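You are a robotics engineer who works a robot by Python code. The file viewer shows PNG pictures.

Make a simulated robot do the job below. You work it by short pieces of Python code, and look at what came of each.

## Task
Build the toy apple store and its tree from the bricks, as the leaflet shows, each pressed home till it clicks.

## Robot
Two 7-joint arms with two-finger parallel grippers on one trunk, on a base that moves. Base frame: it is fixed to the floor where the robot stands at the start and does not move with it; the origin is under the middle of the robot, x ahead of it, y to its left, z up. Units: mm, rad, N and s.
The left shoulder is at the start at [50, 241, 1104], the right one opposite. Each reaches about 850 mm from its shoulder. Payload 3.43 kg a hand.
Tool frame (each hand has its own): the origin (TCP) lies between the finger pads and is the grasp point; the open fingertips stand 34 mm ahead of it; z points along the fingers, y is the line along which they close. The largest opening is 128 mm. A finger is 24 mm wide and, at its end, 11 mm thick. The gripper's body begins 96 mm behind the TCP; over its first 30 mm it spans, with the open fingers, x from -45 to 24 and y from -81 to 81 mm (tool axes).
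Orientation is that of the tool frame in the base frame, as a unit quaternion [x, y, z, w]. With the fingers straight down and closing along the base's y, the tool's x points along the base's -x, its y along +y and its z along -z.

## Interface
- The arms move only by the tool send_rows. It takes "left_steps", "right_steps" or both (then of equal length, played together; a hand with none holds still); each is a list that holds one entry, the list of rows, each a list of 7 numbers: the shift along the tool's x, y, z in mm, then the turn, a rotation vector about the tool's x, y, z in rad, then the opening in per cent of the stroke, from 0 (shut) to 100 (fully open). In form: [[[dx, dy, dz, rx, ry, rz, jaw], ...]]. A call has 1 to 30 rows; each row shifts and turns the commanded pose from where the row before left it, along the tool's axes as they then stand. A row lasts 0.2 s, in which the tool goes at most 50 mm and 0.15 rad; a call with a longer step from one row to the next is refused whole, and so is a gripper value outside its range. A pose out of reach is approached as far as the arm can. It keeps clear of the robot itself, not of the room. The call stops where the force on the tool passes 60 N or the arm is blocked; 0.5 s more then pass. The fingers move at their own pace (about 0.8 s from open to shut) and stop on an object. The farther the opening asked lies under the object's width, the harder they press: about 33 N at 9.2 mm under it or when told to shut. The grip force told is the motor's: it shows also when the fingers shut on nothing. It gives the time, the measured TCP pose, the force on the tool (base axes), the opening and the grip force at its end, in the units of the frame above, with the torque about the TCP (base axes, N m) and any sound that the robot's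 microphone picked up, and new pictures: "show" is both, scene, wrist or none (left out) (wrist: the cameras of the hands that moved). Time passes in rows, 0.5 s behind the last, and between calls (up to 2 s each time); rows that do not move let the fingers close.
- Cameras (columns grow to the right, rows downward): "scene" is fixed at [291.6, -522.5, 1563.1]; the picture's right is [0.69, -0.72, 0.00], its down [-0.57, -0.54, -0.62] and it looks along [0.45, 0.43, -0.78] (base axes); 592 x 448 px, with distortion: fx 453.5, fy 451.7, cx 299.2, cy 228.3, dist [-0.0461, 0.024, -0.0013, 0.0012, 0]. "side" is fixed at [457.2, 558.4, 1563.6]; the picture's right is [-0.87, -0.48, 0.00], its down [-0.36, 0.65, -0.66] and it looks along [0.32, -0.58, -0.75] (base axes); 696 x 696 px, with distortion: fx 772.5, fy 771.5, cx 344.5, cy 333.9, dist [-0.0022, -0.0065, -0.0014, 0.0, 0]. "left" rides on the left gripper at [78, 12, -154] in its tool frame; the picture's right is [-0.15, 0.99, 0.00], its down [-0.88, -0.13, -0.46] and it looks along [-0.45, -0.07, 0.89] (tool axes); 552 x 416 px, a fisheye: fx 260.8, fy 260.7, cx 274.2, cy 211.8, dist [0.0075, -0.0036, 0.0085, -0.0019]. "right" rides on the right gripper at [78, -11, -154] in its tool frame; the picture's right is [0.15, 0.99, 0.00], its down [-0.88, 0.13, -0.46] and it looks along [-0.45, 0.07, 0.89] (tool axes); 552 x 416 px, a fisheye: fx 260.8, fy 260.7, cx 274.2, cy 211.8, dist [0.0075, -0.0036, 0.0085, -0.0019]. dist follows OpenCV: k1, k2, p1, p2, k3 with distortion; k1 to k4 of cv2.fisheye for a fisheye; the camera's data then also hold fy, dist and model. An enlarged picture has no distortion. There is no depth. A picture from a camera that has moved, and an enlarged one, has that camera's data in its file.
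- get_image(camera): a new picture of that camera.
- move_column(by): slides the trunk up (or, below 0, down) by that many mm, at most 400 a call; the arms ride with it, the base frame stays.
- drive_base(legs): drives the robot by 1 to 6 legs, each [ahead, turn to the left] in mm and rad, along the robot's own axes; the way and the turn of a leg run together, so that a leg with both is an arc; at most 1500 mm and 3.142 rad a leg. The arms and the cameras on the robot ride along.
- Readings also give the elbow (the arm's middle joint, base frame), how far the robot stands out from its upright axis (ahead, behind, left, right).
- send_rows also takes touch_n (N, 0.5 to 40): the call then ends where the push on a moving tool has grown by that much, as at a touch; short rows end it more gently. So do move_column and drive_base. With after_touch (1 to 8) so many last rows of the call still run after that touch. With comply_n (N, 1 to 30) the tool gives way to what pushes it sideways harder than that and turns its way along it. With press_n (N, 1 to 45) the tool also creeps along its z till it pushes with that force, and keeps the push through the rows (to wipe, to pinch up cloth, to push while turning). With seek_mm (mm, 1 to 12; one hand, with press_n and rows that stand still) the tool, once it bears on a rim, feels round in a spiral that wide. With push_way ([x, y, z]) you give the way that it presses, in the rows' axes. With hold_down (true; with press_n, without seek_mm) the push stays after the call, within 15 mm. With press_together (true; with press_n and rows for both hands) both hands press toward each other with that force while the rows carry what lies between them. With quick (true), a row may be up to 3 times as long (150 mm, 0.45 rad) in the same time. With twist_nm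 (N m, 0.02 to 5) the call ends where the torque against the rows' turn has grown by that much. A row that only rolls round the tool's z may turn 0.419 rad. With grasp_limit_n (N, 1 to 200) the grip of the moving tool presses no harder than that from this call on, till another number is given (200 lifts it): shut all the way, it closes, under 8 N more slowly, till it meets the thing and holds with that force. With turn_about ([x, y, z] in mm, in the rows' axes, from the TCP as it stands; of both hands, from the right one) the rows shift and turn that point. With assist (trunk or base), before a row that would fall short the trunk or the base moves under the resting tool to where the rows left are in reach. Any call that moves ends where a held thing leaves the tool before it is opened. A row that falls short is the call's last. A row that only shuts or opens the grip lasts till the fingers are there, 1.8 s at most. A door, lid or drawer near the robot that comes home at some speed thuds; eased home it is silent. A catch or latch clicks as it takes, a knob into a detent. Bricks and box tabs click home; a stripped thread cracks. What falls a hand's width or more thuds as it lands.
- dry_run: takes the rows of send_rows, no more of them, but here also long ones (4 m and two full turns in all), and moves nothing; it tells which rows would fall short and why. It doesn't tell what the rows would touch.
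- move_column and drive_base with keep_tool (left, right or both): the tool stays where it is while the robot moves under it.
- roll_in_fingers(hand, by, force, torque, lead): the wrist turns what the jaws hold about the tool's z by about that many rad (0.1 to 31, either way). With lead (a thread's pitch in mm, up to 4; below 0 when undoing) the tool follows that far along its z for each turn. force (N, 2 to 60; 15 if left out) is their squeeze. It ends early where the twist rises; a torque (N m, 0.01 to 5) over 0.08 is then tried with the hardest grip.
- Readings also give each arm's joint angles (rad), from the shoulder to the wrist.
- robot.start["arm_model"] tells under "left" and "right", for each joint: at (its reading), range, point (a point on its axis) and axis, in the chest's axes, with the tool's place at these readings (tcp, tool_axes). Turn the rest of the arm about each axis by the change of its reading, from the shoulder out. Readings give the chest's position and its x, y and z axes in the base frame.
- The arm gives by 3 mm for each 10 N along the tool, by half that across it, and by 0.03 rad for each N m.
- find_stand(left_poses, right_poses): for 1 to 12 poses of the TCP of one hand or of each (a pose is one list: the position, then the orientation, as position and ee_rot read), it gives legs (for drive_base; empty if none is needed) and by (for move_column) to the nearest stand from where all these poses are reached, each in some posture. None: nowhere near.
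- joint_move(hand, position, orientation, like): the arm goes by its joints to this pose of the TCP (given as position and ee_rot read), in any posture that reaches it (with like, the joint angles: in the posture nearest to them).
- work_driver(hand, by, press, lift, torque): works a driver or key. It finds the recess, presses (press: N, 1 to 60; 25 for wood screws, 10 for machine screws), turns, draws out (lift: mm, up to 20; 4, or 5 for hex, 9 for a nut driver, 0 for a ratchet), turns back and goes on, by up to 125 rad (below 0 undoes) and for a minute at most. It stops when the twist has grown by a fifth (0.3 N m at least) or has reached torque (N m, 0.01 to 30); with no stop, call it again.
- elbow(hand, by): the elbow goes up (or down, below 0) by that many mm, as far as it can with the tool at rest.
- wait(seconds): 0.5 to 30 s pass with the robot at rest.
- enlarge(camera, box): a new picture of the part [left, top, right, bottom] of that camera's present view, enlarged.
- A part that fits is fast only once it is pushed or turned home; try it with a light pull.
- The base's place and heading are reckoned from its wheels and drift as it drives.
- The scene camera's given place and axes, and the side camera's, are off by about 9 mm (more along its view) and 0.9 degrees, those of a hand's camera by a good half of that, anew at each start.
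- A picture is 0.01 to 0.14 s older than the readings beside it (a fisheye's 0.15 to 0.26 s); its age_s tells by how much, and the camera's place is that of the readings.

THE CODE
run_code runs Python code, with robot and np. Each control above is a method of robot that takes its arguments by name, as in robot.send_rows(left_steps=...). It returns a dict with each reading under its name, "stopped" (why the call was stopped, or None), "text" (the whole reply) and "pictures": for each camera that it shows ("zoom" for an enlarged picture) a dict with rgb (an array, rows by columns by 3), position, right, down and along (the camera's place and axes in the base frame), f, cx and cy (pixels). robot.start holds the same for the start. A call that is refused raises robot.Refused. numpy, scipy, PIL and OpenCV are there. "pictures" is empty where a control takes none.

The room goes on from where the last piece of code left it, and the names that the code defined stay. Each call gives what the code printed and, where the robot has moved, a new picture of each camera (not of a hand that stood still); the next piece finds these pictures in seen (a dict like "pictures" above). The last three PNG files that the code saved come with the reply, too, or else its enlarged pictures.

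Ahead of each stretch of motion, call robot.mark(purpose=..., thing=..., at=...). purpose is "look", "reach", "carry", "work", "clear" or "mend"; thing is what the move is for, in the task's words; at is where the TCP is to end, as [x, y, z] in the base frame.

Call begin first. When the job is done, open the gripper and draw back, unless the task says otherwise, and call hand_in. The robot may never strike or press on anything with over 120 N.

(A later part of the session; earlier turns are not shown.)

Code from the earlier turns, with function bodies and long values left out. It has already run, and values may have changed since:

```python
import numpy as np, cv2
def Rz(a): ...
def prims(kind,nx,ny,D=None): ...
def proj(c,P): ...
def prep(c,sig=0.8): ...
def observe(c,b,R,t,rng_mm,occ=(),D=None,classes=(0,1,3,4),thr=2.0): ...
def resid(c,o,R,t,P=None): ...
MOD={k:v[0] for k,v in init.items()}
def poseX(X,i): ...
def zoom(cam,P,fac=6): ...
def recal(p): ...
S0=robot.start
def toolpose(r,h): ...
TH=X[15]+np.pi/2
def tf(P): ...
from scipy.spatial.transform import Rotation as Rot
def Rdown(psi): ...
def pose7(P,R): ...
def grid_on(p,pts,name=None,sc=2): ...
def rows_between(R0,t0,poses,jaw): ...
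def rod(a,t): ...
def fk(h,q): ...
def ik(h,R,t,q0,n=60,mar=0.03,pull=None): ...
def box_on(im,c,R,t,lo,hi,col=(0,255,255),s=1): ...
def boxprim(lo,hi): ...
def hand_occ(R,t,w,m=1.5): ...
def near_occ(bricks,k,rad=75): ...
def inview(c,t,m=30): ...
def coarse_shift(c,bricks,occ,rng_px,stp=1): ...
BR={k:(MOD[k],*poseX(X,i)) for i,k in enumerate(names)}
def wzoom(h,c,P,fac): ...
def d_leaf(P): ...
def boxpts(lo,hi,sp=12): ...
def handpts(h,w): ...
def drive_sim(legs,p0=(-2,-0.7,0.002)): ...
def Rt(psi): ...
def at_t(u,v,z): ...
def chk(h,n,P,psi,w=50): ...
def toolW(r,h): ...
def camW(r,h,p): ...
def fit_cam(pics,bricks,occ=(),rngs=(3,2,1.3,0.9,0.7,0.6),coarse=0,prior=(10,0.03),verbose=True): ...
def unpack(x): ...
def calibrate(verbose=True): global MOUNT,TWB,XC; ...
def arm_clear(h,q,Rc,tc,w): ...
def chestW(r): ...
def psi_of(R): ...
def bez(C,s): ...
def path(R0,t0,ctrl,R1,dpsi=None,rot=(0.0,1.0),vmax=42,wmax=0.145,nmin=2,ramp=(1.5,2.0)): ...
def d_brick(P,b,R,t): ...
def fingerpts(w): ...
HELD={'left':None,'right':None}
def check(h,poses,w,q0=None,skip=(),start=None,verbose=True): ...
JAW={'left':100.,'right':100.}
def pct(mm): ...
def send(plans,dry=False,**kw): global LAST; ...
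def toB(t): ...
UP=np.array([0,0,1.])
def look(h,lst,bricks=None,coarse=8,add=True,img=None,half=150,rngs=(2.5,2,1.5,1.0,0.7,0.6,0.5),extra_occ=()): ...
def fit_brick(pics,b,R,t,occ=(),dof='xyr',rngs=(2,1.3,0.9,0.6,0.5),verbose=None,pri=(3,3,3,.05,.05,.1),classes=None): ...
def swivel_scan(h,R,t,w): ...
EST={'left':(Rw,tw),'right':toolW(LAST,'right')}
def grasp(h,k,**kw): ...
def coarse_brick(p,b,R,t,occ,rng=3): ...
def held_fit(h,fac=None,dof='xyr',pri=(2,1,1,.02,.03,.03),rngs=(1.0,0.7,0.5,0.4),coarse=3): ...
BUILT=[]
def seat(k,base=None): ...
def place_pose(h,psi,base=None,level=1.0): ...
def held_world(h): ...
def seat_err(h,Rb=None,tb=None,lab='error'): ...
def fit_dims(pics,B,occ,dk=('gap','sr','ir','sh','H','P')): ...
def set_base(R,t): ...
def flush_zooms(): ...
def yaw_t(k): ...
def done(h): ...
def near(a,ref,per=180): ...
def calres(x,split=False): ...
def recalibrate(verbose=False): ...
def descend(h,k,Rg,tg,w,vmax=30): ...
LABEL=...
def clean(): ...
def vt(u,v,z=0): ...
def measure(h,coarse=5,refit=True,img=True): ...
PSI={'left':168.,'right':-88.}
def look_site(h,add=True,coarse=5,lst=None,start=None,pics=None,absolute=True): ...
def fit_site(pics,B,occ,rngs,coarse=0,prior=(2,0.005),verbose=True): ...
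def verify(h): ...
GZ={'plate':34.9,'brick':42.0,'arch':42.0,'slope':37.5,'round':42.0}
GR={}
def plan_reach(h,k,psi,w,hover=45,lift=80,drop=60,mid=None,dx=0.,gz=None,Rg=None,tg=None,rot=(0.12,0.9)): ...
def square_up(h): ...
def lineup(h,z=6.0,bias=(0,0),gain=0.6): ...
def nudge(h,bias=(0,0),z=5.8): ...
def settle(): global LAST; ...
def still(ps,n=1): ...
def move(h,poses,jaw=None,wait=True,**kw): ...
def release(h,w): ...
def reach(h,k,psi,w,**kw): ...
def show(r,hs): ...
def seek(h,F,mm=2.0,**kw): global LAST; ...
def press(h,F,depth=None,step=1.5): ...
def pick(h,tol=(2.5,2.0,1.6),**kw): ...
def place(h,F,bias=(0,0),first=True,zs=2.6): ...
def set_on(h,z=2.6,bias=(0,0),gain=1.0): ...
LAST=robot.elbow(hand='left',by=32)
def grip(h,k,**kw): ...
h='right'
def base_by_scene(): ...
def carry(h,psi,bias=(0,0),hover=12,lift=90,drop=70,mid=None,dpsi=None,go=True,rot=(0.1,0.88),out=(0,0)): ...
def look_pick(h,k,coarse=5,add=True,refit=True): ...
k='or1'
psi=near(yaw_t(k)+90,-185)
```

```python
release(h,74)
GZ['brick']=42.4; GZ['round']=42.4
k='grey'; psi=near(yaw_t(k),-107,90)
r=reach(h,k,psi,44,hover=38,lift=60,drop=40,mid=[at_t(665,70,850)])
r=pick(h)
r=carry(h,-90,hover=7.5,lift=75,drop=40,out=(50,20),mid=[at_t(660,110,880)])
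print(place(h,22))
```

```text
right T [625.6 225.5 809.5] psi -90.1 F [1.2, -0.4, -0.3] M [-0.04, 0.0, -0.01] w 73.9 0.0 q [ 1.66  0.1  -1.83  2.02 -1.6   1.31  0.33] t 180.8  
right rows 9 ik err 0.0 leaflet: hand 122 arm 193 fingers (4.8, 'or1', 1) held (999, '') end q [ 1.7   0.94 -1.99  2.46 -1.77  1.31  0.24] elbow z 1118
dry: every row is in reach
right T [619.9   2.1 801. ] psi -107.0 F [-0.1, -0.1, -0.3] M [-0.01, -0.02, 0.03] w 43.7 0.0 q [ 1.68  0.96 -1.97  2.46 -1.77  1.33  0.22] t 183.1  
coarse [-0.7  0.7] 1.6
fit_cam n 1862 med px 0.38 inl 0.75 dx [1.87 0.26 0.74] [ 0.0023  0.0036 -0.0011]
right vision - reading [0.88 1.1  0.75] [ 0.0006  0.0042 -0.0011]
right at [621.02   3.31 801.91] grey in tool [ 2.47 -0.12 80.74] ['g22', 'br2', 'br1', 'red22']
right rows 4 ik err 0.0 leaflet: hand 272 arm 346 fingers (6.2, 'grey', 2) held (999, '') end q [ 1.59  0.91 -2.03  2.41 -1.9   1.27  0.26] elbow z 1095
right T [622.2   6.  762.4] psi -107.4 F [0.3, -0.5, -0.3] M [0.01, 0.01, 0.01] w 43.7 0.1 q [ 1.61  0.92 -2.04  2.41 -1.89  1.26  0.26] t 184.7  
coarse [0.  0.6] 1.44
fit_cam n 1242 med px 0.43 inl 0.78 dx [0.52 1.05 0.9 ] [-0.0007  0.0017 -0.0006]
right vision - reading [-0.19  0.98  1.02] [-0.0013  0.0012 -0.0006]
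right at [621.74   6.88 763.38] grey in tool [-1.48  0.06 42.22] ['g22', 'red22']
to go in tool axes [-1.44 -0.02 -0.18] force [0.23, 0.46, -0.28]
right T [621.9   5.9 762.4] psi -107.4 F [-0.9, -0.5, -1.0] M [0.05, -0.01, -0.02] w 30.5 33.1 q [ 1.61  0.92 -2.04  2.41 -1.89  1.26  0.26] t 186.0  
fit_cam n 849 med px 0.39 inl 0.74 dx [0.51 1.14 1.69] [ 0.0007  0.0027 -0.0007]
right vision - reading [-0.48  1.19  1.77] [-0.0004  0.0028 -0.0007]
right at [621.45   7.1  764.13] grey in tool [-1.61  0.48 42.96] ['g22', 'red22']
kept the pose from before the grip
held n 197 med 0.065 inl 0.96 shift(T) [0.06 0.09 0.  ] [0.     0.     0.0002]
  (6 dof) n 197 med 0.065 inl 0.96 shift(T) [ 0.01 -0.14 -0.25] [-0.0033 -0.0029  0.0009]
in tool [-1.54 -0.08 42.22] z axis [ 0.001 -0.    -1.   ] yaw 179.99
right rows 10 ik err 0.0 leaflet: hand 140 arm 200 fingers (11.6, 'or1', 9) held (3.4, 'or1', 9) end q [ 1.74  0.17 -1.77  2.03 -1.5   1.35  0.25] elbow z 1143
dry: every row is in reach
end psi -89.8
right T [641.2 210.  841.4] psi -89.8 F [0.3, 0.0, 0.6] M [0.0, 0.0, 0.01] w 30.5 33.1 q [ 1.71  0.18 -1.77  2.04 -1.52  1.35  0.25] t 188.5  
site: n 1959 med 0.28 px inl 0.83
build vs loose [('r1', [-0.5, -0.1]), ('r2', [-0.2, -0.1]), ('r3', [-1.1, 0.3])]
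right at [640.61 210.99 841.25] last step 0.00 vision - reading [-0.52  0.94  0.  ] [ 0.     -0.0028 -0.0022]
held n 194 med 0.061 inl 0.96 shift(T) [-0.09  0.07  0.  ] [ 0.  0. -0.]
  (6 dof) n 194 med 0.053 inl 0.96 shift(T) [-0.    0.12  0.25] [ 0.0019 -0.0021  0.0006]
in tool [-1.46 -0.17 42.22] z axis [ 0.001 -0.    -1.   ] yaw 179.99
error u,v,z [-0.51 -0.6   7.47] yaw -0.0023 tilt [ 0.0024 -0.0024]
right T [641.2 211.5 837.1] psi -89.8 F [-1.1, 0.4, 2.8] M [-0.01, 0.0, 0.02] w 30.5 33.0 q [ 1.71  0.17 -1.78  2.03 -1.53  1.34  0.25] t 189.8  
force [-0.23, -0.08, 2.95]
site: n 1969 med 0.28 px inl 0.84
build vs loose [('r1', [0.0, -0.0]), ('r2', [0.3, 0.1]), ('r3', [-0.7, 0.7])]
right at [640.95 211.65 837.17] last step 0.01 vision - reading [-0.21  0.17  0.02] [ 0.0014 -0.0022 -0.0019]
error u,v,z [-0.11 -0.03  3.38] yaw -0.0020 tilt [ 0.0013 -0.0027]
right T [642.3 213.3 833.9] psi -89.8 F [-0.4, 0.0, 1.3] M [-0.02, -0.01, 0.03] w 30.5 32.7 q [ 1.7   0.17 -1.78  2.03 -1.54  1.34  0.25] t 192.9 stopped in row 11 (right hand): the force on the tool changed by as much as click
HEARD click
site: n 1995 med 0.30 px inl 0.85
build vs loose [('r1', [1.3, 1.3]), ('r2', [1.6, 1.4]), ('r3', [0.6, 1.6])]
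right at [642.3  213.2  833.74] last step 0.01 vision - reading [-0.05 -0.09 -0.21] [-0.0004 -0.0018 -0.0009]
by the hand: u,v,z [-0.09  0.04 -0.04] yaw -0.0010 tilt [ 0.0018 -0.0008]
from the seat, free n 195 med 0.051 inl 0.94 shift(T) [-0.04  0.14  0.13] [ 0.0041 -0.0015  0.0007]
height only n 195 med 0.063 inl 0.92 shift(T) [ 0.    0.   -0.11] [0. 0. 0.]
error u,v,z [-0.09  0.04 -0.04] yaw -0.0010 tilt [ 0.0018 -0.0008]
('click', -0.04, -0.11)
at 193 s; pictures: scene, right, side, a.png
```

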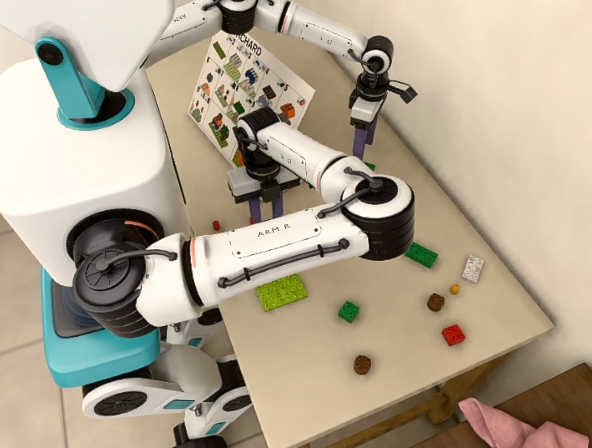

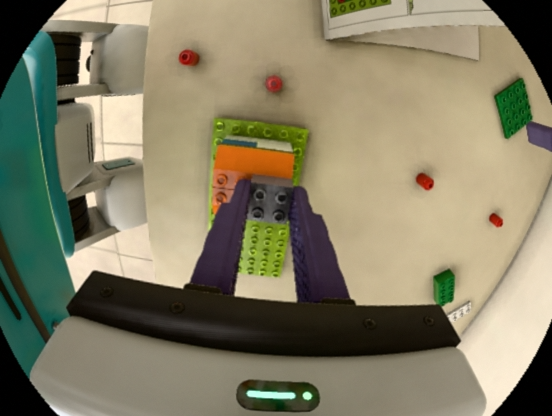

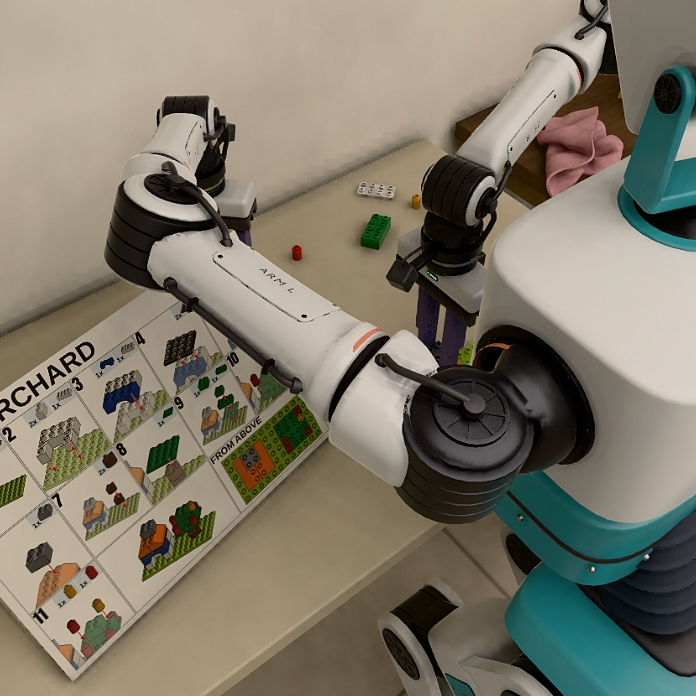

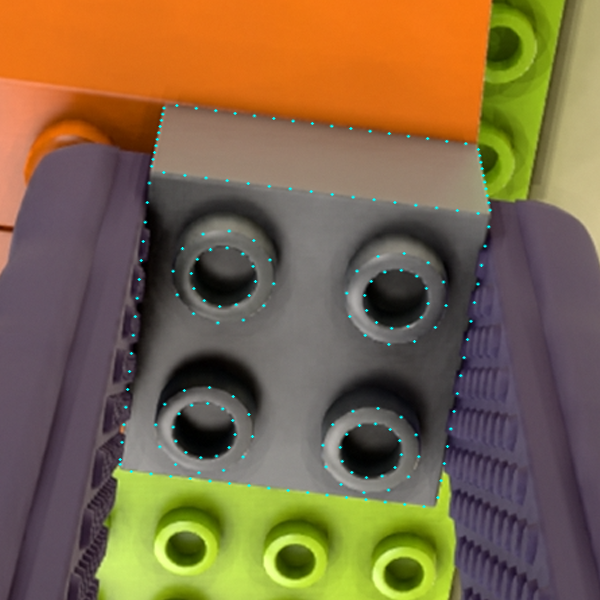

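```python
release(h,42)
k='br2'; psi=near(yaw_t(k),-136,90)
r=reach(h,k,psi,44,hover=40,lift=45,drop=45)
r=pick(h)
r=carry(h,-180,hover=7.5,lift=60,drop=40)
print(place(h,22))
```

```text
right T [642.2 213.2 834. ] psi -89.8 F [-0.7, 0.2, -0.2] M [-0.01, 0.0, -0.01] w 42.5 0.0 q [ 1.7   0.17 -1.78  2.03 -1.54  1.34  0.25] t 193.7  
right rows 12 ik err 0.0 leaflet: hand 140 arm 200 fingers (4.9, 'grey', 0) held (999, '') end q [ 1.73  1.22 -1.98  2.12 -1.66  1.32  0.12] elbow z 1114
dry: every row is in reach
right T [ 710.3 -113.1  803.7] psi -136.0 F [-0.4, -0.7, 0.0] M [-0.02, 0.01, 0.01] w 42.5 0.0 q [ 1.72  1.22 -1.96  2.12 -1.66  1.32  0.11] t 196.5  
coarse [0.6 0. ] 1.55
fit_cam n 821 med px 0.26 inl 0.86 dx [ 0.19  1.12 -0.05] [-0.0017  0.0021  0.001 ]
right vision - reading [-0.39  0.67  0.17] [-0.0024  0.0012  0.001 ]
right at [ 709.72 -112.2   804.01] br2 in tool [ 0.17 -0.92 82.85] ['g22', 'red22']
right rows 5 ik err 0.0 leaflet: hand 380 arm 437 fingers (5.2, 'br2', 2) held (999, '') end q [ 1.63  1.18 -2.01  2.08 -1.75  1.23  0.14] elbow z 1104
right T [ 708.4 -112.3  763.6] psi -136.0 F [-0.1, 0.7, -0.1] M [-0.03, 0.02, 0.0] w 42.5 0.0 q [ 1.62  1.19 -2.    2.08 -1.75  1.23  0.13] t 198.5  
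coarse [0.  0.5] 1.43
fit_cam n 909 med px 0.35 inl 0.80 dx [ 0.33  0.73 -0.45] [-0.0029  0.0007  0.0005]
right vision - reading [ 0.13  0.32 -0.3 ] [-0.003  -0.0006  0.0005]
right at [ 708.43 -111.9   763.44] br2 in tool [ 0.79  0.24 42.29] ['g22', 'red22']
to go in tool axes [ 0.98  0.3  -0.12] force [0.12, 0.0, 0.29]
right T [ 708.2 -112.3  763.6] psi -136.0 F [-0.7, 0.8, 0.3] M [0.0, 0.02, 0.01] w 30.4 32.6 q [ 1.62  1.19 -2.    2.08 -1.75  1.23  0.13] t 199.7  
fit_cam n 649 med px 0.33 inl 0.82 dx [ 0.56  0.55 -0.24] [-0.0024  0.0015  0.0007]
right vision - reading [ 0.28  0.26 -0.04] [-0.0028  0.0004  0.0007]
right at [ 708.49 -112.01  763.6 ] br2 in tool [ 0.85  0.16 42.44] ['g22', 'red22']
held n 155 med 0.088 inl 0.94 shift(T) [ 0.03 -0.01  0.  ] [0.     0.     0.0034]
  (6 dof) n 156 med 0.085 inl 0.93 shift(T) [-0.07 -0.07 -0.25] [ 0.0014 -0.0018  0.0003]
in tool [ 0.71 -0.09 42.44] z axis [ 0.0039  0.     -1.    ] yaw 89.86
right rows 11 ik err 0.0 leaflet: hand 208 arm 256 fingers (11.8, 'base', 10) held (3.4, 'base', 10) end q [ 1.53  0.49 -1.89  2.27 -1.82  1.34  1.79] elbow z 1087
dry: every row is in reach
end psi -179.9
right T [625.5 116.5 777.7] psi -179.7 F [-0.2, -1.0, 0.6] M [-0.02, 0.0, -0.03] w 30.0 32.7 q [ 1.55  0.49 -1.89  2.27 -1.8   1.33  1.79] t 202.3  
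site: n 3448 med 0.31 px inl 0.83
right at [625.37 115.85 778.11] last step 0.02 vision - reading [-0.04 -0.56  0.26] [ 0.0015  0.0008 -0.0042]
held n 152 med 0.056 inl 0.97 shift(T) [ 0.05 -0.16  0.  ] [ 0.      0.     -0.0048]
  (6 dof) n 151 med 0.056 inl 0.97 shift(T) [-0.12  0.   -0.28] [ 0.0009 -0.0008  0.0003]
in tool [ 0.76  0.08 42.44] z axis [ 0.0038  0.     -1.    ] yaw 90.14
error u,v,z [-0.49  0.19  8.11] yaw -0.0042 tilt [ 0.0072 -0.0031]
right T [626.6 115.9 775.5] psi -179.8 F [-0.3, -0.2, 0.5] M [0.02, -0.04, -0.02] w 30.0 32.8 q [ 1.55  0.48 -1.9   2.27 -1.82  1.33  1.8 ] t 203.4  
site: n 3411 med 0.31 px inl 0.82
right at [626.12 116.14 775.53] last step 0.03 vision - reading [ 0.28 -0.78  0.08] [ 0.0023  0.0008 -0.0023]
error u,v,z [0.64 0.33 5.53] yaw -0.0042 tilt [-0.0018  0.0004]
right T [625.4 117.8 772.7] psi -179.8 F [0.1, -0.7, 2.7] M [0.01, 0.03, 0.0] w 30.0 33.2 q [ 1.54  0.48 -1.9   2.26 -1.82  1.33  1.8 ] t 204.7  
force [-0.04, -0.52, 2.54]
site: n 3307 med 0.31 px inl 0.82
right at [625.37 115.63 773.04] last step 0.03 vision - reading [ 0.07 -2.03  0.49] [ 0.0018  0.0011 -0.002 ]
error u,v,z [-0.11 -0.19  3.04] yaw -0.0039 tilt [-0.0015  0.0009]
right T [626.9 115.8 770. ] psi -179.8 F [-0.9, -0.2, 0.6] M [0.03, -0.03, 0.02] w 30.2 33.4 q [ 1.53  0.48 -1.9   2.26 -1.83  1.33  1.8 ] t 207.5 stopped in row 9 (right hand): the force on the tool changed by as much as  click
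HEARD click
site: n 3311 med 0.31 px inl 0.82
right at [625.44 115.48 769.62] last step 0.02 vision - reading [-1.41 -0.35 -0.34] [ 0.002   0.0013 -0.0011]
by the hand: u,v,z [-0.06 -0.34 -0.38] yaw -0.0030 tilt [-0.0013  0.0007]
from the seat, free n 155 med 0.056 inl 0.97 shift(T) [-0.36 -0.12 -0.75] [ 0.0019  0.0094 -0.0024]
height only n 155 med 0.090 inl 0.91 shift(T) [ 0.    0.   -0.13] [0. 0. 0.]
error u,v,z [-0.06 -0.34 -0.38] yaw -0.0030 tilt [-0.0013  0.0007]
('click', -0.38, -0.13)
at 207 s; pictures: scene, right, side, a.png
```

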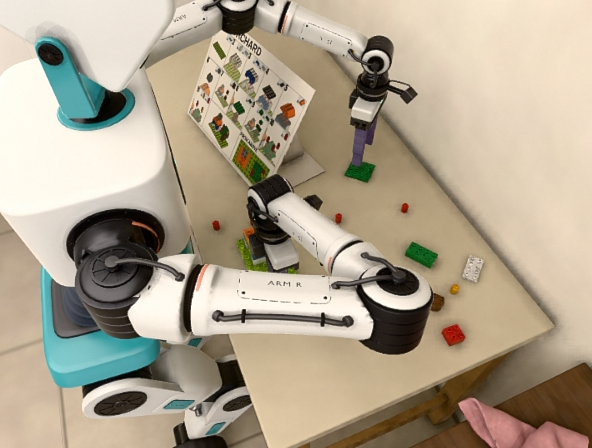

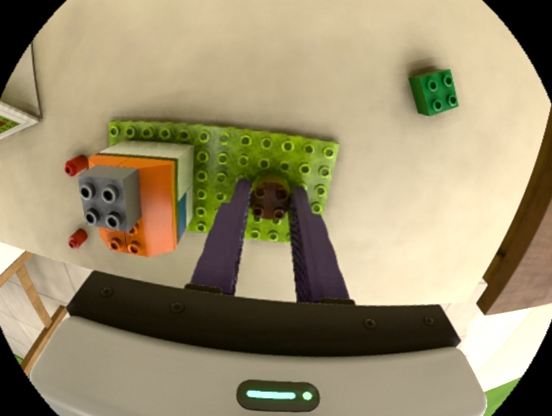

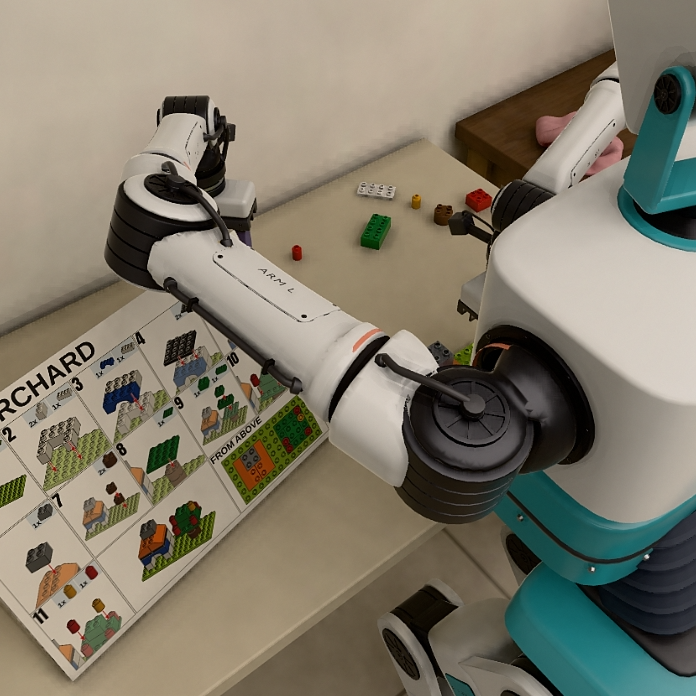

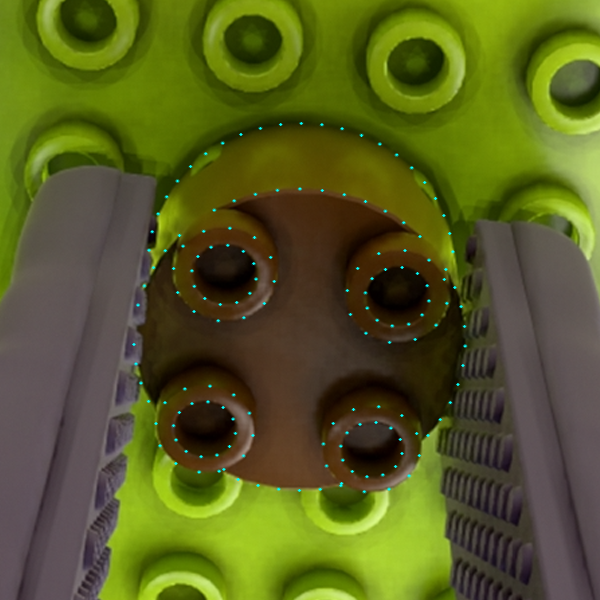

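```python
release(h,42)
def place(h,F,bias=(0,0),first=True,zs=2.6):
    e,yw=measure(h,refit=first)
    if np.hypot(*(e[:2]-bias))>1.0 or e[2]>8.8 or abs(yw)>0.012:
        lineup(h,z=5.8,bias=bias); e,yw=measure(h,coarse=3,refit=False)
    assert np.hypot(*e[:2])<1.8 and abs(yw)<0.015
    for it in range(3):
        set_on(h,z=zs,bias=bias); print('force',LAST[h+'_mean force']); e,yw=measure(h,coarse=3,refit=False)
        if e[2]<3.8 and np.hypot(*e[:2])<0.5: break
    else: raise RuntimeError('not on the studs')
    r=press(h,F); dz=verify(h); e,yw=seat_err(h)
    return r.get('heard'),round(float(e[2]),2),round(float(dz),2)
k='br1'; psi=near(yaw_t(k),-142,90)
r=reach(h,k,psi,44,hover=40,lift=50,drop=40)
r=pick(h)
r=carry(h,-180,hover=7.3,lift=70,drop=40)
print(place(h,22))
```

```text
right T [624.5 116.5 770. ] psi -179.8 F [-0.2, 0.3, 0.2] M [0.01, 0.03, -0.01] w 41.7 0.2 q [ 1.53  0.48 -1.91  2.26 -1.83  1.33  1.8 ] t 208.0  
right rows 12 ik err 0.0 leaflet: hand 207 arm 259 fingers (4.7, 'br2', 0) held (999, '') end q [ 1.59  0.59 -1.82  1.21 -1.47  1.36 -0.08] elbow z 1102
dry: every row is in reach
right T [911.8 -49.8 802.6] psi -141.3 F [-0.1, -0.1, 0.5] M [0.0, -0.03, -0.01] w 41.7 0.1 q [ 1.57  0.59 -1.78  1.21 -1.5   1.37 -0.08] t 210.9  
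coarse [-0.6  0. ] 1.64
fit_cam n 1866 med px 0.32 inl 0.80 dx [ 0.31 -1.09  0.16] [ 0.0043  0.0001 -0.001 ]
right vision - reading [ 0.39 -0.23  0.03] [ 0.0039  0.0018 -0.001 ]
right at [912.09 -50.16 802.83] br1 in tool [-1.07 -0.63 81.66] ['g24', 'wpl', 'yel', 'g22']
right rows 4 ik err 0.0 leaflet: hand 371 arm 385 fingers (5.2, 'br1', 2) held (999, '') end q [ 1.5   0.57 -1.8   1.17 -1.52  1.3  -0.08] elbow z 1079
right T [909.7 -51.9 764.4] psi -141.8 F [-0.8, -0.2, -0.6] M [-0.01, 0.0, 0.01] w 41.7 0.1 q [ 1.51  0.56 -1.82  1.16 -1.5   1.3  -0.08] t 212.5  
coarse [0.  2.6] 1.52
fit_cam n 1640 med px 0.31 inl 0.81 dx [ 1.5   0.86 -0.09] [-0.0001 -0.0008  0.0001]
right vision - reading [ 1.16  1.42 -0.15] [ 0.0002 -0.0008  0.0001]
right at [910.82 -50.36 764.55] br1 in tool [ 0.61  0.21 43.38] ['g24', 'wpl', 'yel', 'g22']
to go in tool axes [0.37 0.18 0.99] force [0.08, -0.41, -0.14]
right T [909.7 -52.  764.8] psi -141.8 F [0.1, -0.3, -0.2] M [0.01, -0.02, -0.03] w 30.1 32.7 q [ 1.51  0.56 -1.82  1.17 -1.5   1.3  -0.08] t 213.9  
fit_cam n 1325 med px 0.28 inl 0.84 dx [1.55 0.67 0.07] [ 0.0017 -0.0008 -0.0001]
right vision - reading [ 1.15  1.53 -0.05] [ 0.0019 -0.0001 -0.0001]
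right at [910.9  -50.43 764.75] br1 in tool [ 0.58  0.1  43.59] ['g24', 'wpl', 'yel', 'g22']
held n 153 med 0.092 inl 0.93 shift(T) [0.02 0.1  0.  ] [ 0.      0.     -0.0029]
  (6 dof) n 152 med 0.079 inl 0.94 shift(T) [-0.11 -0.07 -0.3 ] [ 0.0023  0.003  -0.0014]
in tool [ 0.5  -0.18 43.59] z axis [-0.0052 -0.     -1.    ] yaw 89.98
right rows 12 ik err 0.0 leaflet: hand 211 arm 260 fingers (13.0, 'br2', 11) held (3.2, 'br2', 11) end q [ 1.61  0.48 -1.88  2.27 -1.73  1.33  1.78] elbow z 1108
dry: every row is in reach
end psi -179.8
right T [624.4 117.  795.4] psi -179.9 F [-0.2, 1.1, 0.2] M [0.0, 0.0, 0.01] w 30.1 33.1 q [ 1.61  0.48 -1.87  2.29 -1.73  1.34  1.8 ] t 216.7  
site: n 3834 med 0.29 px inl 0.84
right at [624.35 116.32 796.4 ] last step 0.02 vision - reading [-0.07 -0.63  0.85] [0.003  0.0016 0.0015]
held n 153 med 0.058 inl 0.95 shift(T) [ 0.05 -0.05  0.  ] [0.    0.    0.004]
  (6 dof) n 152 med 0.053 inl 0.97 shift(T) [-0.15 -0.02 -0.39] [-0.0006 -0.0026  0.0006]
in tool [ 0.54 -0.13 43.59] z axis [-0.0052  0.     -1.    ] yaw 89.75
error u,v,z [-1.64  0.79  6.05] yaw 0.0063 tilt [-0.0037 -0.0011]
right T [626.6 116.  797.4] psi 179.8 F [-0.3, 0.6, 0.7] M [-0.01, 0.02, -0.02] w 30.0 33.4 q [ 1.61  0.49 -1.87  2.29 -1.72  1.34  1.79] t 218.0  
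site: n 3840 med 0.30 px inl 0.83
build vs loose [('g22', [-0.3, 0.1])]
right at [626.34 115.42 796.5 ] last step 0.02 vision - reading [-0.22 -0.6  -0.86] [ 0.0015 -0.0009  0.001 ]
error u,v,z [ 0.66 -0.22  6.15] yaw -0.0024 tilt [-0.0039 -0.001 ]
right T [624.5 114.4 794.2] psi 179.8 F [0.0, 0.6, 0.8] M [0.02, -0.01, 0.0] w 30.0 33.2 q [ 1.61  0.49 -1.87  2.29 -1.74  1.34  1.8 ] t 219.2  
force [0.14, 0.57, 1.05]
site: n 3815 med 0.31 px inl 0.83
right at [625.69 115.63 793.73] last step 0.02 vision - reading [ 1.14  1.78 -0.43] [ 0.0021 -0.0009  0.0029]
error u,v,z [0.01 0.03 3.38] yaw -0.0004 tilt [-0.0039 -0.0017]
right T [626.1 114.5 790.1] psi 179.9 F [0.7, -0.1, 0.8] M [-0.05, -0.06, 0.0] w 30.0 33.3 q [ 1.6   0.49 -1.87  2.28 -1.74  1.34  1.79] t 222.2 stopped in row 10 (right hand): the force on the tool changed by as much as click
HEARD click
site: n 3749 med 0.32 px inl 0.83
right at [626.01 115.61 789.96] last step 0.02 vision - reading [-0.1   1.08 -0.1 ] [0.0013 0.0028 0.0024]
by the hand: u,v,z [ 0.06  0.03 -0.39] yaw 0.0010 tilt [ 0.0022 -0.0024]
from the seat, free n 155 med 0.053 inl 0.97 shift(T) [-0.17 -0.12 -0.57] [ 0.0051  0.0085 -0.0008]
height only n 155 med 0.108 inl 0.89 shift(T) [ 0.    0.   -0.34] [0. 0. 0.]
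error u,v,z [ 0.06  0.03 -0.39] yaw 0.0010 tilt [ 0.0022 -0.0024]
('click', -0.39, -0.34)
at 222 s; pictures: scene, right, side, a.png
```

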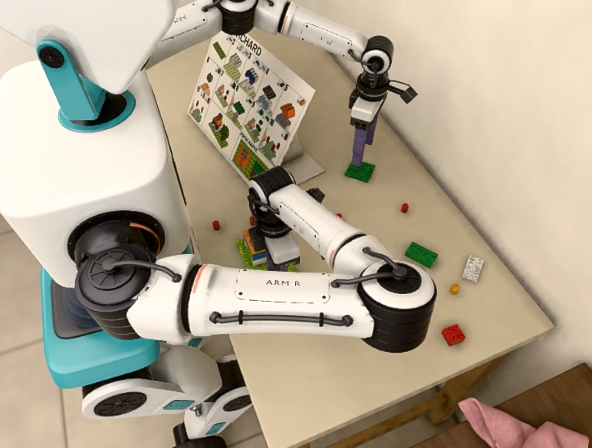

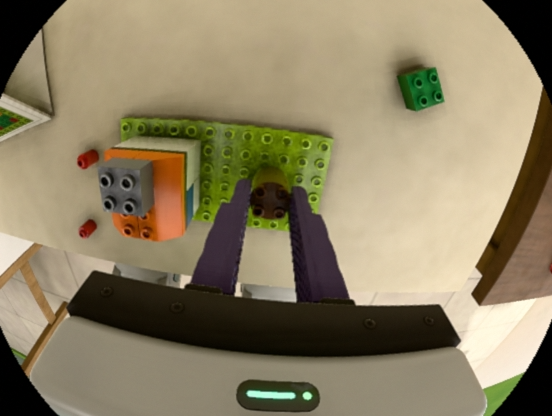

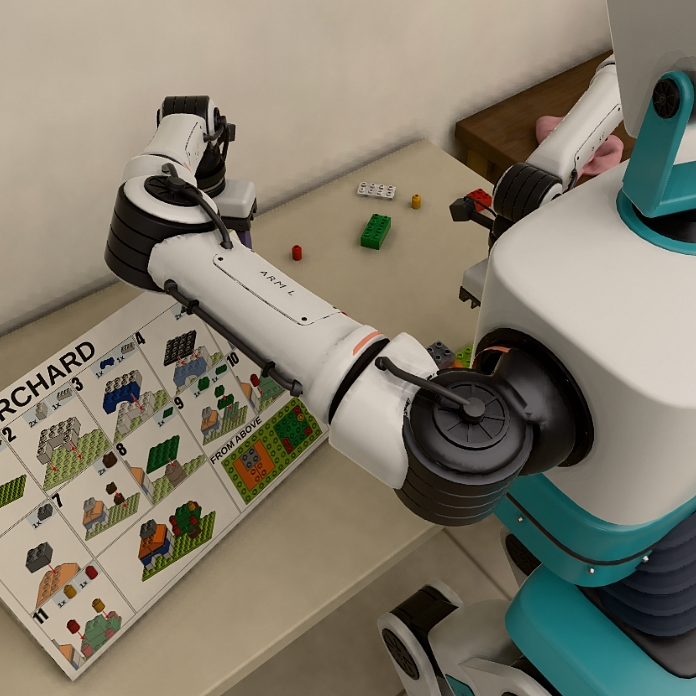

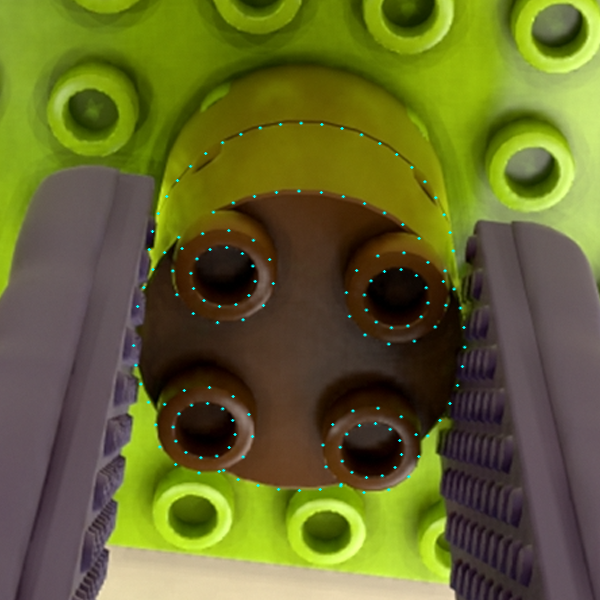

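```python
release(h,42)
k='g24'; psi=near(yaw_t(k)+90,-147)
r=reach(h,k,psi,76,hover=40,lift=50,drop=40)
h='left'; k,Rg,tg,w,psi=GR[h]; tg=BR[k][2]+UP*34.7; GR[h]=(k,Rg,tg,w,psi)
robot.mark(purpose='reach',thing=LABEL[k],at=toB(tg))
LAST=robot.elbow(hand='left',by=36); show(LAST,['left']); settle()
r=pick(h)
print(arm_clear('left',LAST['left_joint angles'],*chestW(LAST),64))
carry(h,90,hover=7.3,lift=110,drop=50,mid=[at_t(930,220,900),at_t(760,170,880)],go=False)
```

```text
right T [626.  114.5 790.2] psi 179.9 F [0.1, 0.1, -0.2] M [0.01, -0.01, 0.0] w 41.8 0.0 q [ 1.6   0.49 -1.87  2.28 -1.74  1.34  1.79] t 223.0  
right rows 11 ik err 0.0 leaflet: hand 210 arm 246 fingers (5.0, 'br1', 0) held (999, '') end q [ 1.55  0.22 -1.76  0.88 -1.46  1.4   0.06] elbow z 1088
dry: every row is in reach
right T [946.1  63.7 805.2] psi -147.2 F [-0.4, 0.1, -1.2] M [0.0, -0.04, -0.01] w 76.0 0.1 q [ 1.52  0.23 -1.74  0.89 -1.5   1.4   0.07] t 225.7  
left T [945.7 360.8 817.9] psi 134.0 F [-0.3, -0.4, -0.1] M [0.04, 0.0, -0.01] w 74.7 0.1 q [ 1.82  0.2  -2.38  0.98 -0.89  1.14 -0.27] t 227.3  
coarse [-0.7  0. ] 1.6
fit_cam n 1221 med px 0.29 inl 0.86 dx [-0.86 -0.66  0.18] [ 0.001  -0.0012  0.003 ]
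left vision - reading [-0.61 -0.89  0.24] [ 0.0014 -0.0007  0.003 ]
left at [945.05 359.91 818.02] g44 in tool [ 1.23 -1.44 96.85] ['r4', 'r3', 'r2']
left rows 6 ik err 0.0 leaflet: hand 52 arm 27 fingers (5.7, 'g44', 4) held (999, '') end q [ 1.69  0.17 -2.4   0.91 -0.91  1.06 -0.28] elbow z 1129
left T [945.8 361.1 756. ] psi 134.0 F [-0.6, 0.0, 1.8] M [0.01, -0.02, 0.02] w 74.7 0.1 q [ 1.61  0.24 -2.17  0.9  -1.14  1.15 -0.23] t 229.1  
coarse [0.  0.5] 1.48
fit_cam n 977 med px 0.27 inl 0.90 dx [ 0.26 -0.46 -0.61] [0.0013 0.0004 0.0039]
left vision - reading [ 0.02 -0.36 -0.49] [0.001  0.0009 0.0039]
left at [945.77 360.71 755.39] g44 in tool [ 1.01 -0.46 34.23] ['r3']
to go in tool axes [ 0.81 -0.44 -0.47] force [-0.66, 0.13, 1.27]
left T [945.8 361.6 755.9] psi 134.0 F [-0.1, -0.7, -0.2] M [0.04, -0.02, -0.01] w 62.7 33.0 q [ 1.61  0.24 -2.17  0.91 -1.15  1.15 -0.22] t 230.9  
too little to go by
held n 545 med 0.049 inl 0.96 shift(T) [ 0.1  -0.04  0.  ] [ 0.      0.     -0.0041]
  (6 dof) n 547 med 0.045 inl 0.96 shift(T) [ 0.03 -0.04  0.12] [ 0.0014  0.0011 -0.    ]
in tool [ 1.310e+00 -2.000e-02  3.423e+01] z axis [-0.0059  0.     -1.    ] yaw 0.24
(np.float64(52.056166635494165), np.float64(20.3818449034872), array([ 844.94459377,  172.22745496, 1107.75469563]))
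left rows 15 ik err 0.0 leaflet: hand 54 arm 28 fingers (17.9, 'br1', 14) held (3.2, 'br1', 14) end q [ 1.94 -0.19 -2.04  1.83 -1.31  0.99  0.3 ] elbow z 1205
dry: every row is in reach
end psi -269.6
[[946.0, 361.0, 766.0], [945.0, 357.0, 796.0], [937.0, 338.0, 830.0], [920.0, 310.0, 851.0], [895.0, 280.0, 863.0], [866.0, 252.0, 870.0], [835.0, 227.0, 872.0], [802.0, 204.0, 872.0], [767.0, 183.0, 870.0], [731.0, 163.0, 866.0], [695.0, 146.0, 859.0], [659.0, 130.0, 849.0], [633.0, 120.0, 833.0], [626.0, 117.0, 814.0], [626.0, 117.0, 807.0]]
at 231 s; pictures: scene, right, left, side, a.png
```

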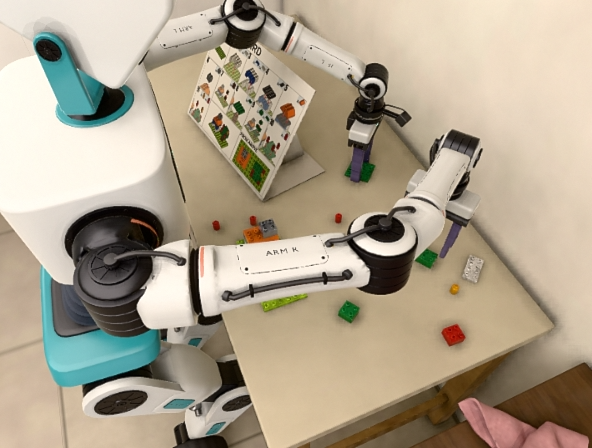

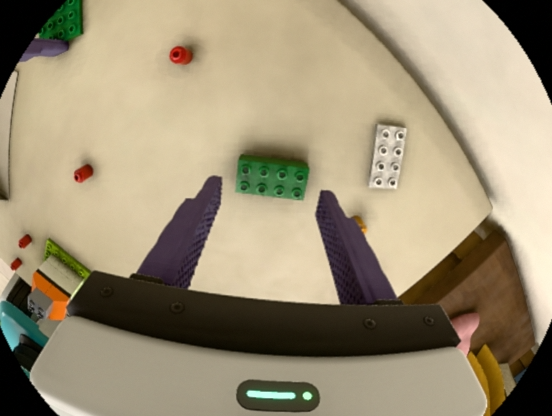

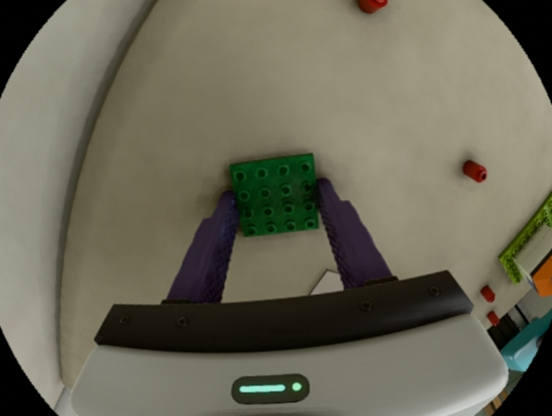

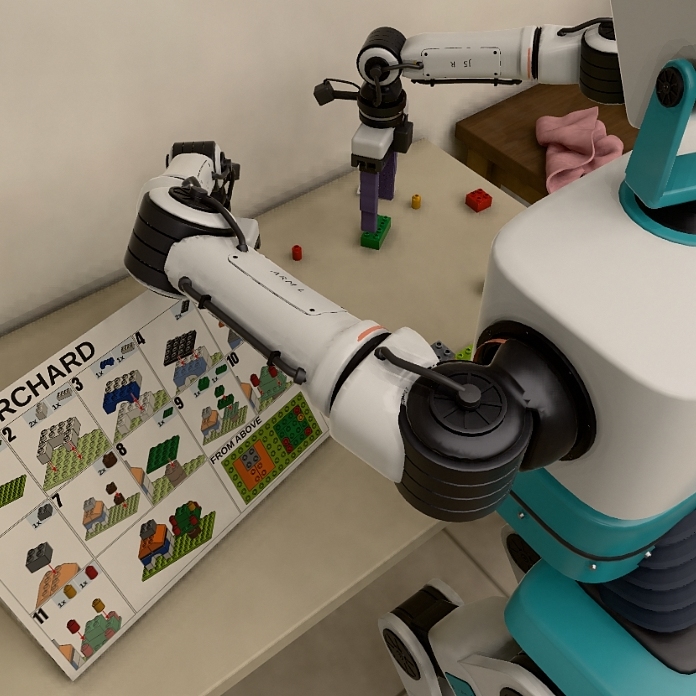

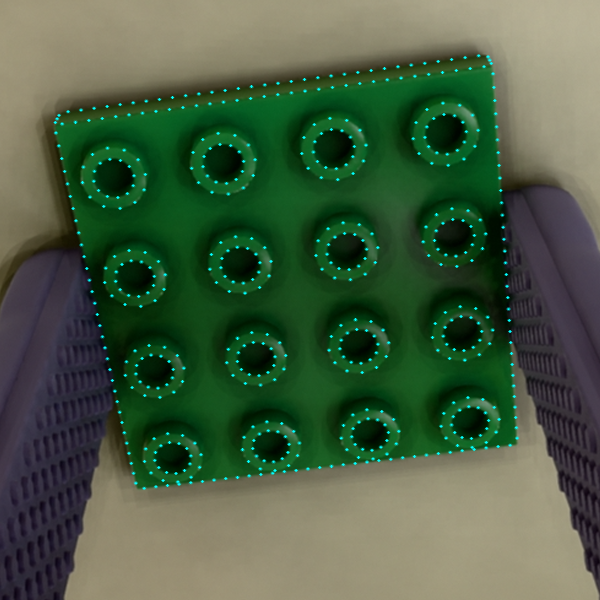

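```python
r=carry(h,90,hover=7.3,lift=110,drop=55,mid=[at_t(930,220,900),at_t(760,160,880)])
print(place(h,22))
```

```text
left rows 15 ik err 0.0 leaflet: hand 54 arm 28 fingers (17.9, 'br1', 14) held (3.2, 'br1', 14) end q [ 1.94 -0.19 -2.04  1.83 -1.3   0.99  0.3 ] elbow z 1206
dry: every row is in reach
end psi -269.6
left T [625.5 118.3 809. ] psi 90.5 F [-0.4, 0.2, -0.7] M [-0.01, 0.0, -0.02] w 62.7 32.7 q [ 1.93 -0.18 -2.03  1.84 -1.32  1.    0.31] t 234.4  
site: n 1791 med 0.38 px inl 0.72
build vs loose [('g22', [-0.6, -1.1]), ('r3', [-0.4, -1.3])]
left at [626.47 118.13 807.74] last step 0.02 vision - reading [ 0.83  0.22 -1.31] [-0.0008  0.      0.001 ]
held n 546 med 0.055 inl 0.98 shift(T) [-0.01 -0.02  0.  ] [0.     0.     0.0005]
  (6 dof) n 546 med 0.049 inl 0.98 shift(T) [ 0.    0.03 -0.04] [0.0048 0.0013 0.0002]
in tool [ 1.340e+00 -1.000e-02  3.423e+01] z axis [-0.0059  0.     -1.    ] yaw 0.21
error u,v,z [0.89 2.27 7.55] yaw 0.0027 tilt [-0.002   0.0034]
left T [626.9 116.6 806.1] psi 89.9 F [0.9, -0.5, -0.1] M [-0.04, -0.02, 0.01] w 62.7 32.6 q [ 1.93 -0.18 -2.03  1.83 -1.32  1.    0.3 ] t 235.7  
site: n 1652 med 0.37 px inl 0.76
build vs loose [('g22', [-0.2, 0.2]), ('r3', [-0.2, 0.1])]
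left at [625.57 116.2  805.98] last step 0.03 vision - reading [-1.2  -0.35  0.03] [-0.0007 -0.0002  0.0029]
error u,v,z [0.18 0.19 5.79] yaw -0.0055 tilt [-0.0022  0.0033]
left T [626.8 117.2 803.9] psi 89.9 F [-0.2, 0.1, 1.7] M [0.01, -0.02, 0.03] w 62.7 32.8 q [ 1.92 -0.19 -2.03  1.83 -1.33  1.    0.3 ] t 237.0  
force [0.3, 0.38, 1.32]
site: n 1642 med 0.35 px inl 0.77
build vs loose [('g22', [-0.2, 0.1]), ('r3', [0.3, -0.2])]
left at [625.57 116.12 803.45] last step 0.04 vision - reading [-1.11 -1.15 -0.4 ] [-0.0008  0.0002  0.0029]
error u,v,z [0.12 0.16 3.26] yaw -0.0038 tilt [-0.0018  0.0034]
left T [625.8 115.6 801.7] psi 89.9 F [-0.1, -1.2, 0.1] M [-0.02, -0.02, 0.0] w 62.7 32.6 q [ 1.92 -0.19 -2.04  1.83 -1.34  0.99  0.31] t 240.0 stopped in row 10 (left hand): the force on the tool changed by as much as  click
HEARD click
site: n 1651 med 0.37 px inl 0.76
build vs loose [('g22', [-0.3, -0.3]), ('r3', [0.5, -1.0])]
left at [625.62 115.38 799.79] last step 0.02 vision - reading [-0.15 -0.2  -1.87] [-0.0014  0.0004  0.0057]
by the hand: u,v,z [ 0.07  0.05 -0.4 ] yaw -0.0027 tilt [-0.0016  0.004 ]
from the seat, free n 544 med 0.049 inl 0.97 shift(T) [ 0.09  0.11 -0.54] [ 0.0005 -0.0011 -0.0026]
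height only n 545 med 0.067 inl 0.97 shift(T) [ 0.   0.  -0.3] [0. 0. 0.]
error u,v,z [ 0.07  0.05 -0.4 ] yaw -0.0027 tilt [-0.0016  0.004 ]
('click', -0.4, -0.3)
at 240 s; pictures: scene, left, side, a.png
```

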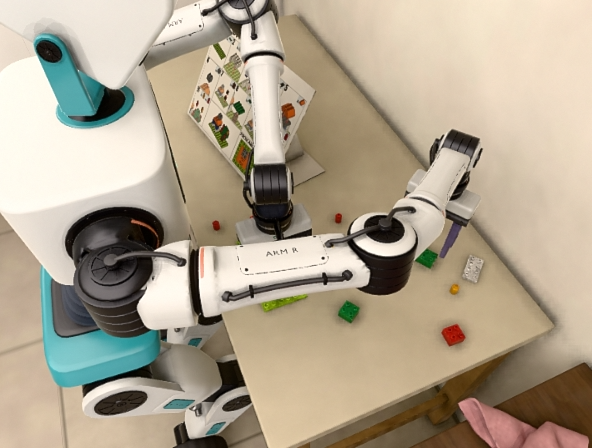

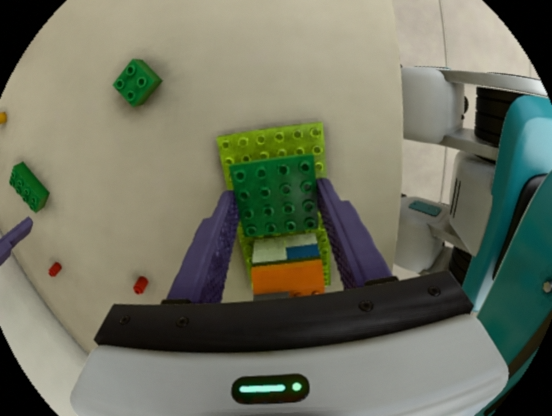

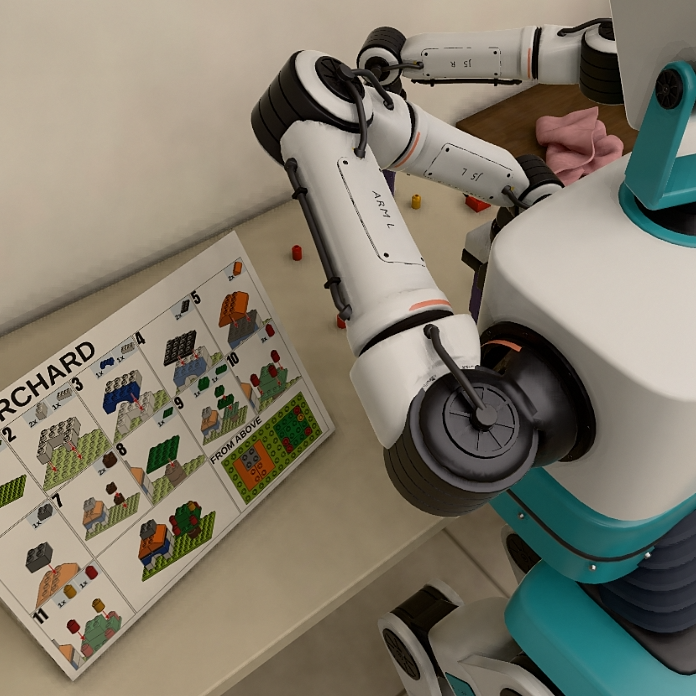

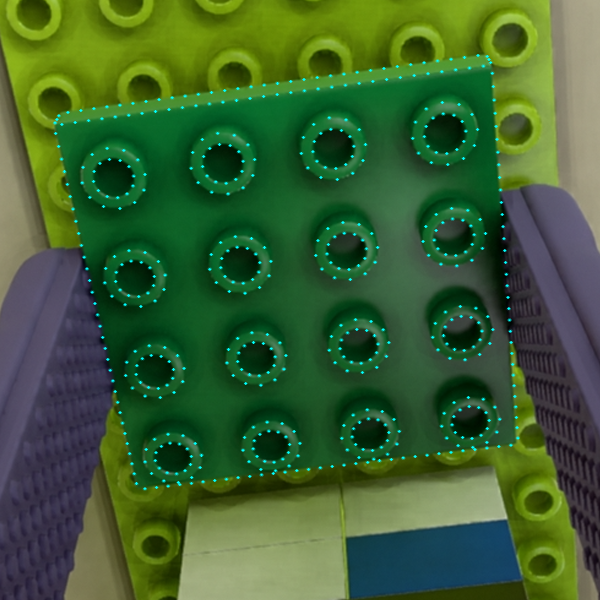

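```python
release(h,75)
R0,t0=EST[h]; te=at_t(625,570,955)
ps=path(R0,t0,[t0+UP*90,t0+UP*140,at_t(670,350,950),te],Rt(110),ramp=(2,2.5),rot=(0.2,1))
c=check(h,ps,75,start=EST[h]); ok=send({h:(ps,JAW[h],EST[h])},dry=True)
assert ok and c['hand']>40 and c['arm']>40 and c['fing']>3
robot.mark(purpose='clear',thing=LABEL['g44'],at=toB(te))
r=move(h,ps,wait=False); PSI[h]=110.; print(LAST['left_elbow'])
h='right'
r=pick(h)
carry(h,-180,hover=7.3,lift=100,drop=45,go=False)
```

```text
left T [624.9 116.7 801.3] psi 89.9 F [0.9, -0.6, 0.5] M [0.0, -0.01, -0.01] w 74.9 0.0 q [ 1.92 -0.19 -2.04  1.83 -1.34  0.99  0.31] t 240.7  
left rows 16 ik err 0.1 leaflet: hand 52 arm 189 fingers (5.6, 'g44', 0) held (999, '') end q [ 2.49  1.65 -2.11  2.35 -1.34  1.89 -0.45] elbow z 1093
dry: every row is in reach
left T [624.7 571.9 956.3] psi 109.9 F [-0.3, -0.1, -0.8] M [0.01, 0.02, 0.03] w 74.9 0.0 q [ 2.39  1.65 -2.    2.34 -1.33  1.88 -0.46] t 244.3  
[665.4, 525.8, 1093.8]
coarse [1.4 0.7] 1.59
fit_cam n 1651 med px 0.31 inl 0.83 dx [-0.32  1.6   0.29] [ 0.0007 -0.0022 -0.0011]
right vision - reading [-0.73  1.63  0.1 ] [ 0.0015 -0.0017 -0.0011]
right at [945.38  65.21 805.58] g24 in tool [ 1.81  0.85 84.43] ['wpl', 'yel', 'r4', 'r3']
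right rows 5 ik err 0.0 leaflet: hand 275 arm 282 fingers (6.2, 'g24', 2) held (999, '') end q [ 1.46  0.2  -1.75  0.82 -1.51  1.34  0.04] elbow z 1064
right T [948.9  64.8 762.7] psi -147.2 F [0.3, -0.4, -0.4] M [0.0, 0.0, -0.02] w 76.0 0.1 q [ 1.45  0.2  -1.75  0.82 -1.52  1.34  0.04] t 245.5  
coarse [ 0.  -0.6] 1.51
fit_cam n 1522 med px 0.34 inl 0.80 dx [-0.82  0.17  0.23] [-0.0001 -0.002  -0.001 ]
right vision - reading [-0.59  0.01  0.07] [ 0.0008 -0.0019 -0.001 ]
right at [948.21  64.64 762.85] g24 in tool [-0.09 -1.03 41.69] ['wpl', 'yel', 'r4', 'r3']
to go in tool axes [ 0.06 -0.85 -0.71] force [0.29, -0.32, 0.05]
right T [948.8  64.5 762.9] psi -147.2 F [0.1, 0.4, -1.3] M [-0.02, 0.01, 0.0] w 62.3 33.3 q [ 1.46  0.2  -1.75  0.82 -1.52  1.34  0.04] t 247.2  
fit_cam n 902 med px 0.30 inl 0.83 dx [-1.01  0.06  0.4 ] [ 0.0005 -0.0027 -0.0005]
right vision - reading [-0.62 -0.08  0.17] [ 0.0015 -0.0023 -0.0005]
right at [948.22  64.46 763.05] g24 in tool [-3.000e-02 -1.180e+00  4.189e+01] ['wpl', 'yel', 'r4', 'r3']
held n 338 med 0.061 inl 0.92 shift(T) [ 0.07 -0.06  0.  ] [0.    0.    0.002]
  (6 dof) n 338 med 0.053 inl 0.92 shift(T) [0.05 0.07 0.17] [ 0.0033  0.0028 -0.0018]
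in tool [-0.23 -0.07 41.89] z axis [ 0.0042  0.     -1.    ] yaw 89.88
right rows 12 ik err 0.0 leaflet: hand 206 arm 253 fingers (11.4, 'g44', 11) held (3.2, 'g44', 11) end q [ 1.64  0.51 -1.81  2.31 -1.68  1.38  1.79] elbow z 1117
dry: every row is in reach
end psi -179.9
[[948.0, 64.0, 773.0], [940.0, 66.0, 803.0], [909.0, 71.0, 827.0], [871.0, 76.0, 839.0], [831.0, 82.0, 847.0], [790.0, 89.0, 852.0], [750.0, 95.0, 854.0], [710.0, 101.0, 854.0], [669.0, 107.0, 851.0], [638.0, 112.0, 843.0], [626.0, 114.0, 828.0], [626.0, 114.0, 822.0]]
at 247 s; pictures: scene, right, left, side, a.png
```

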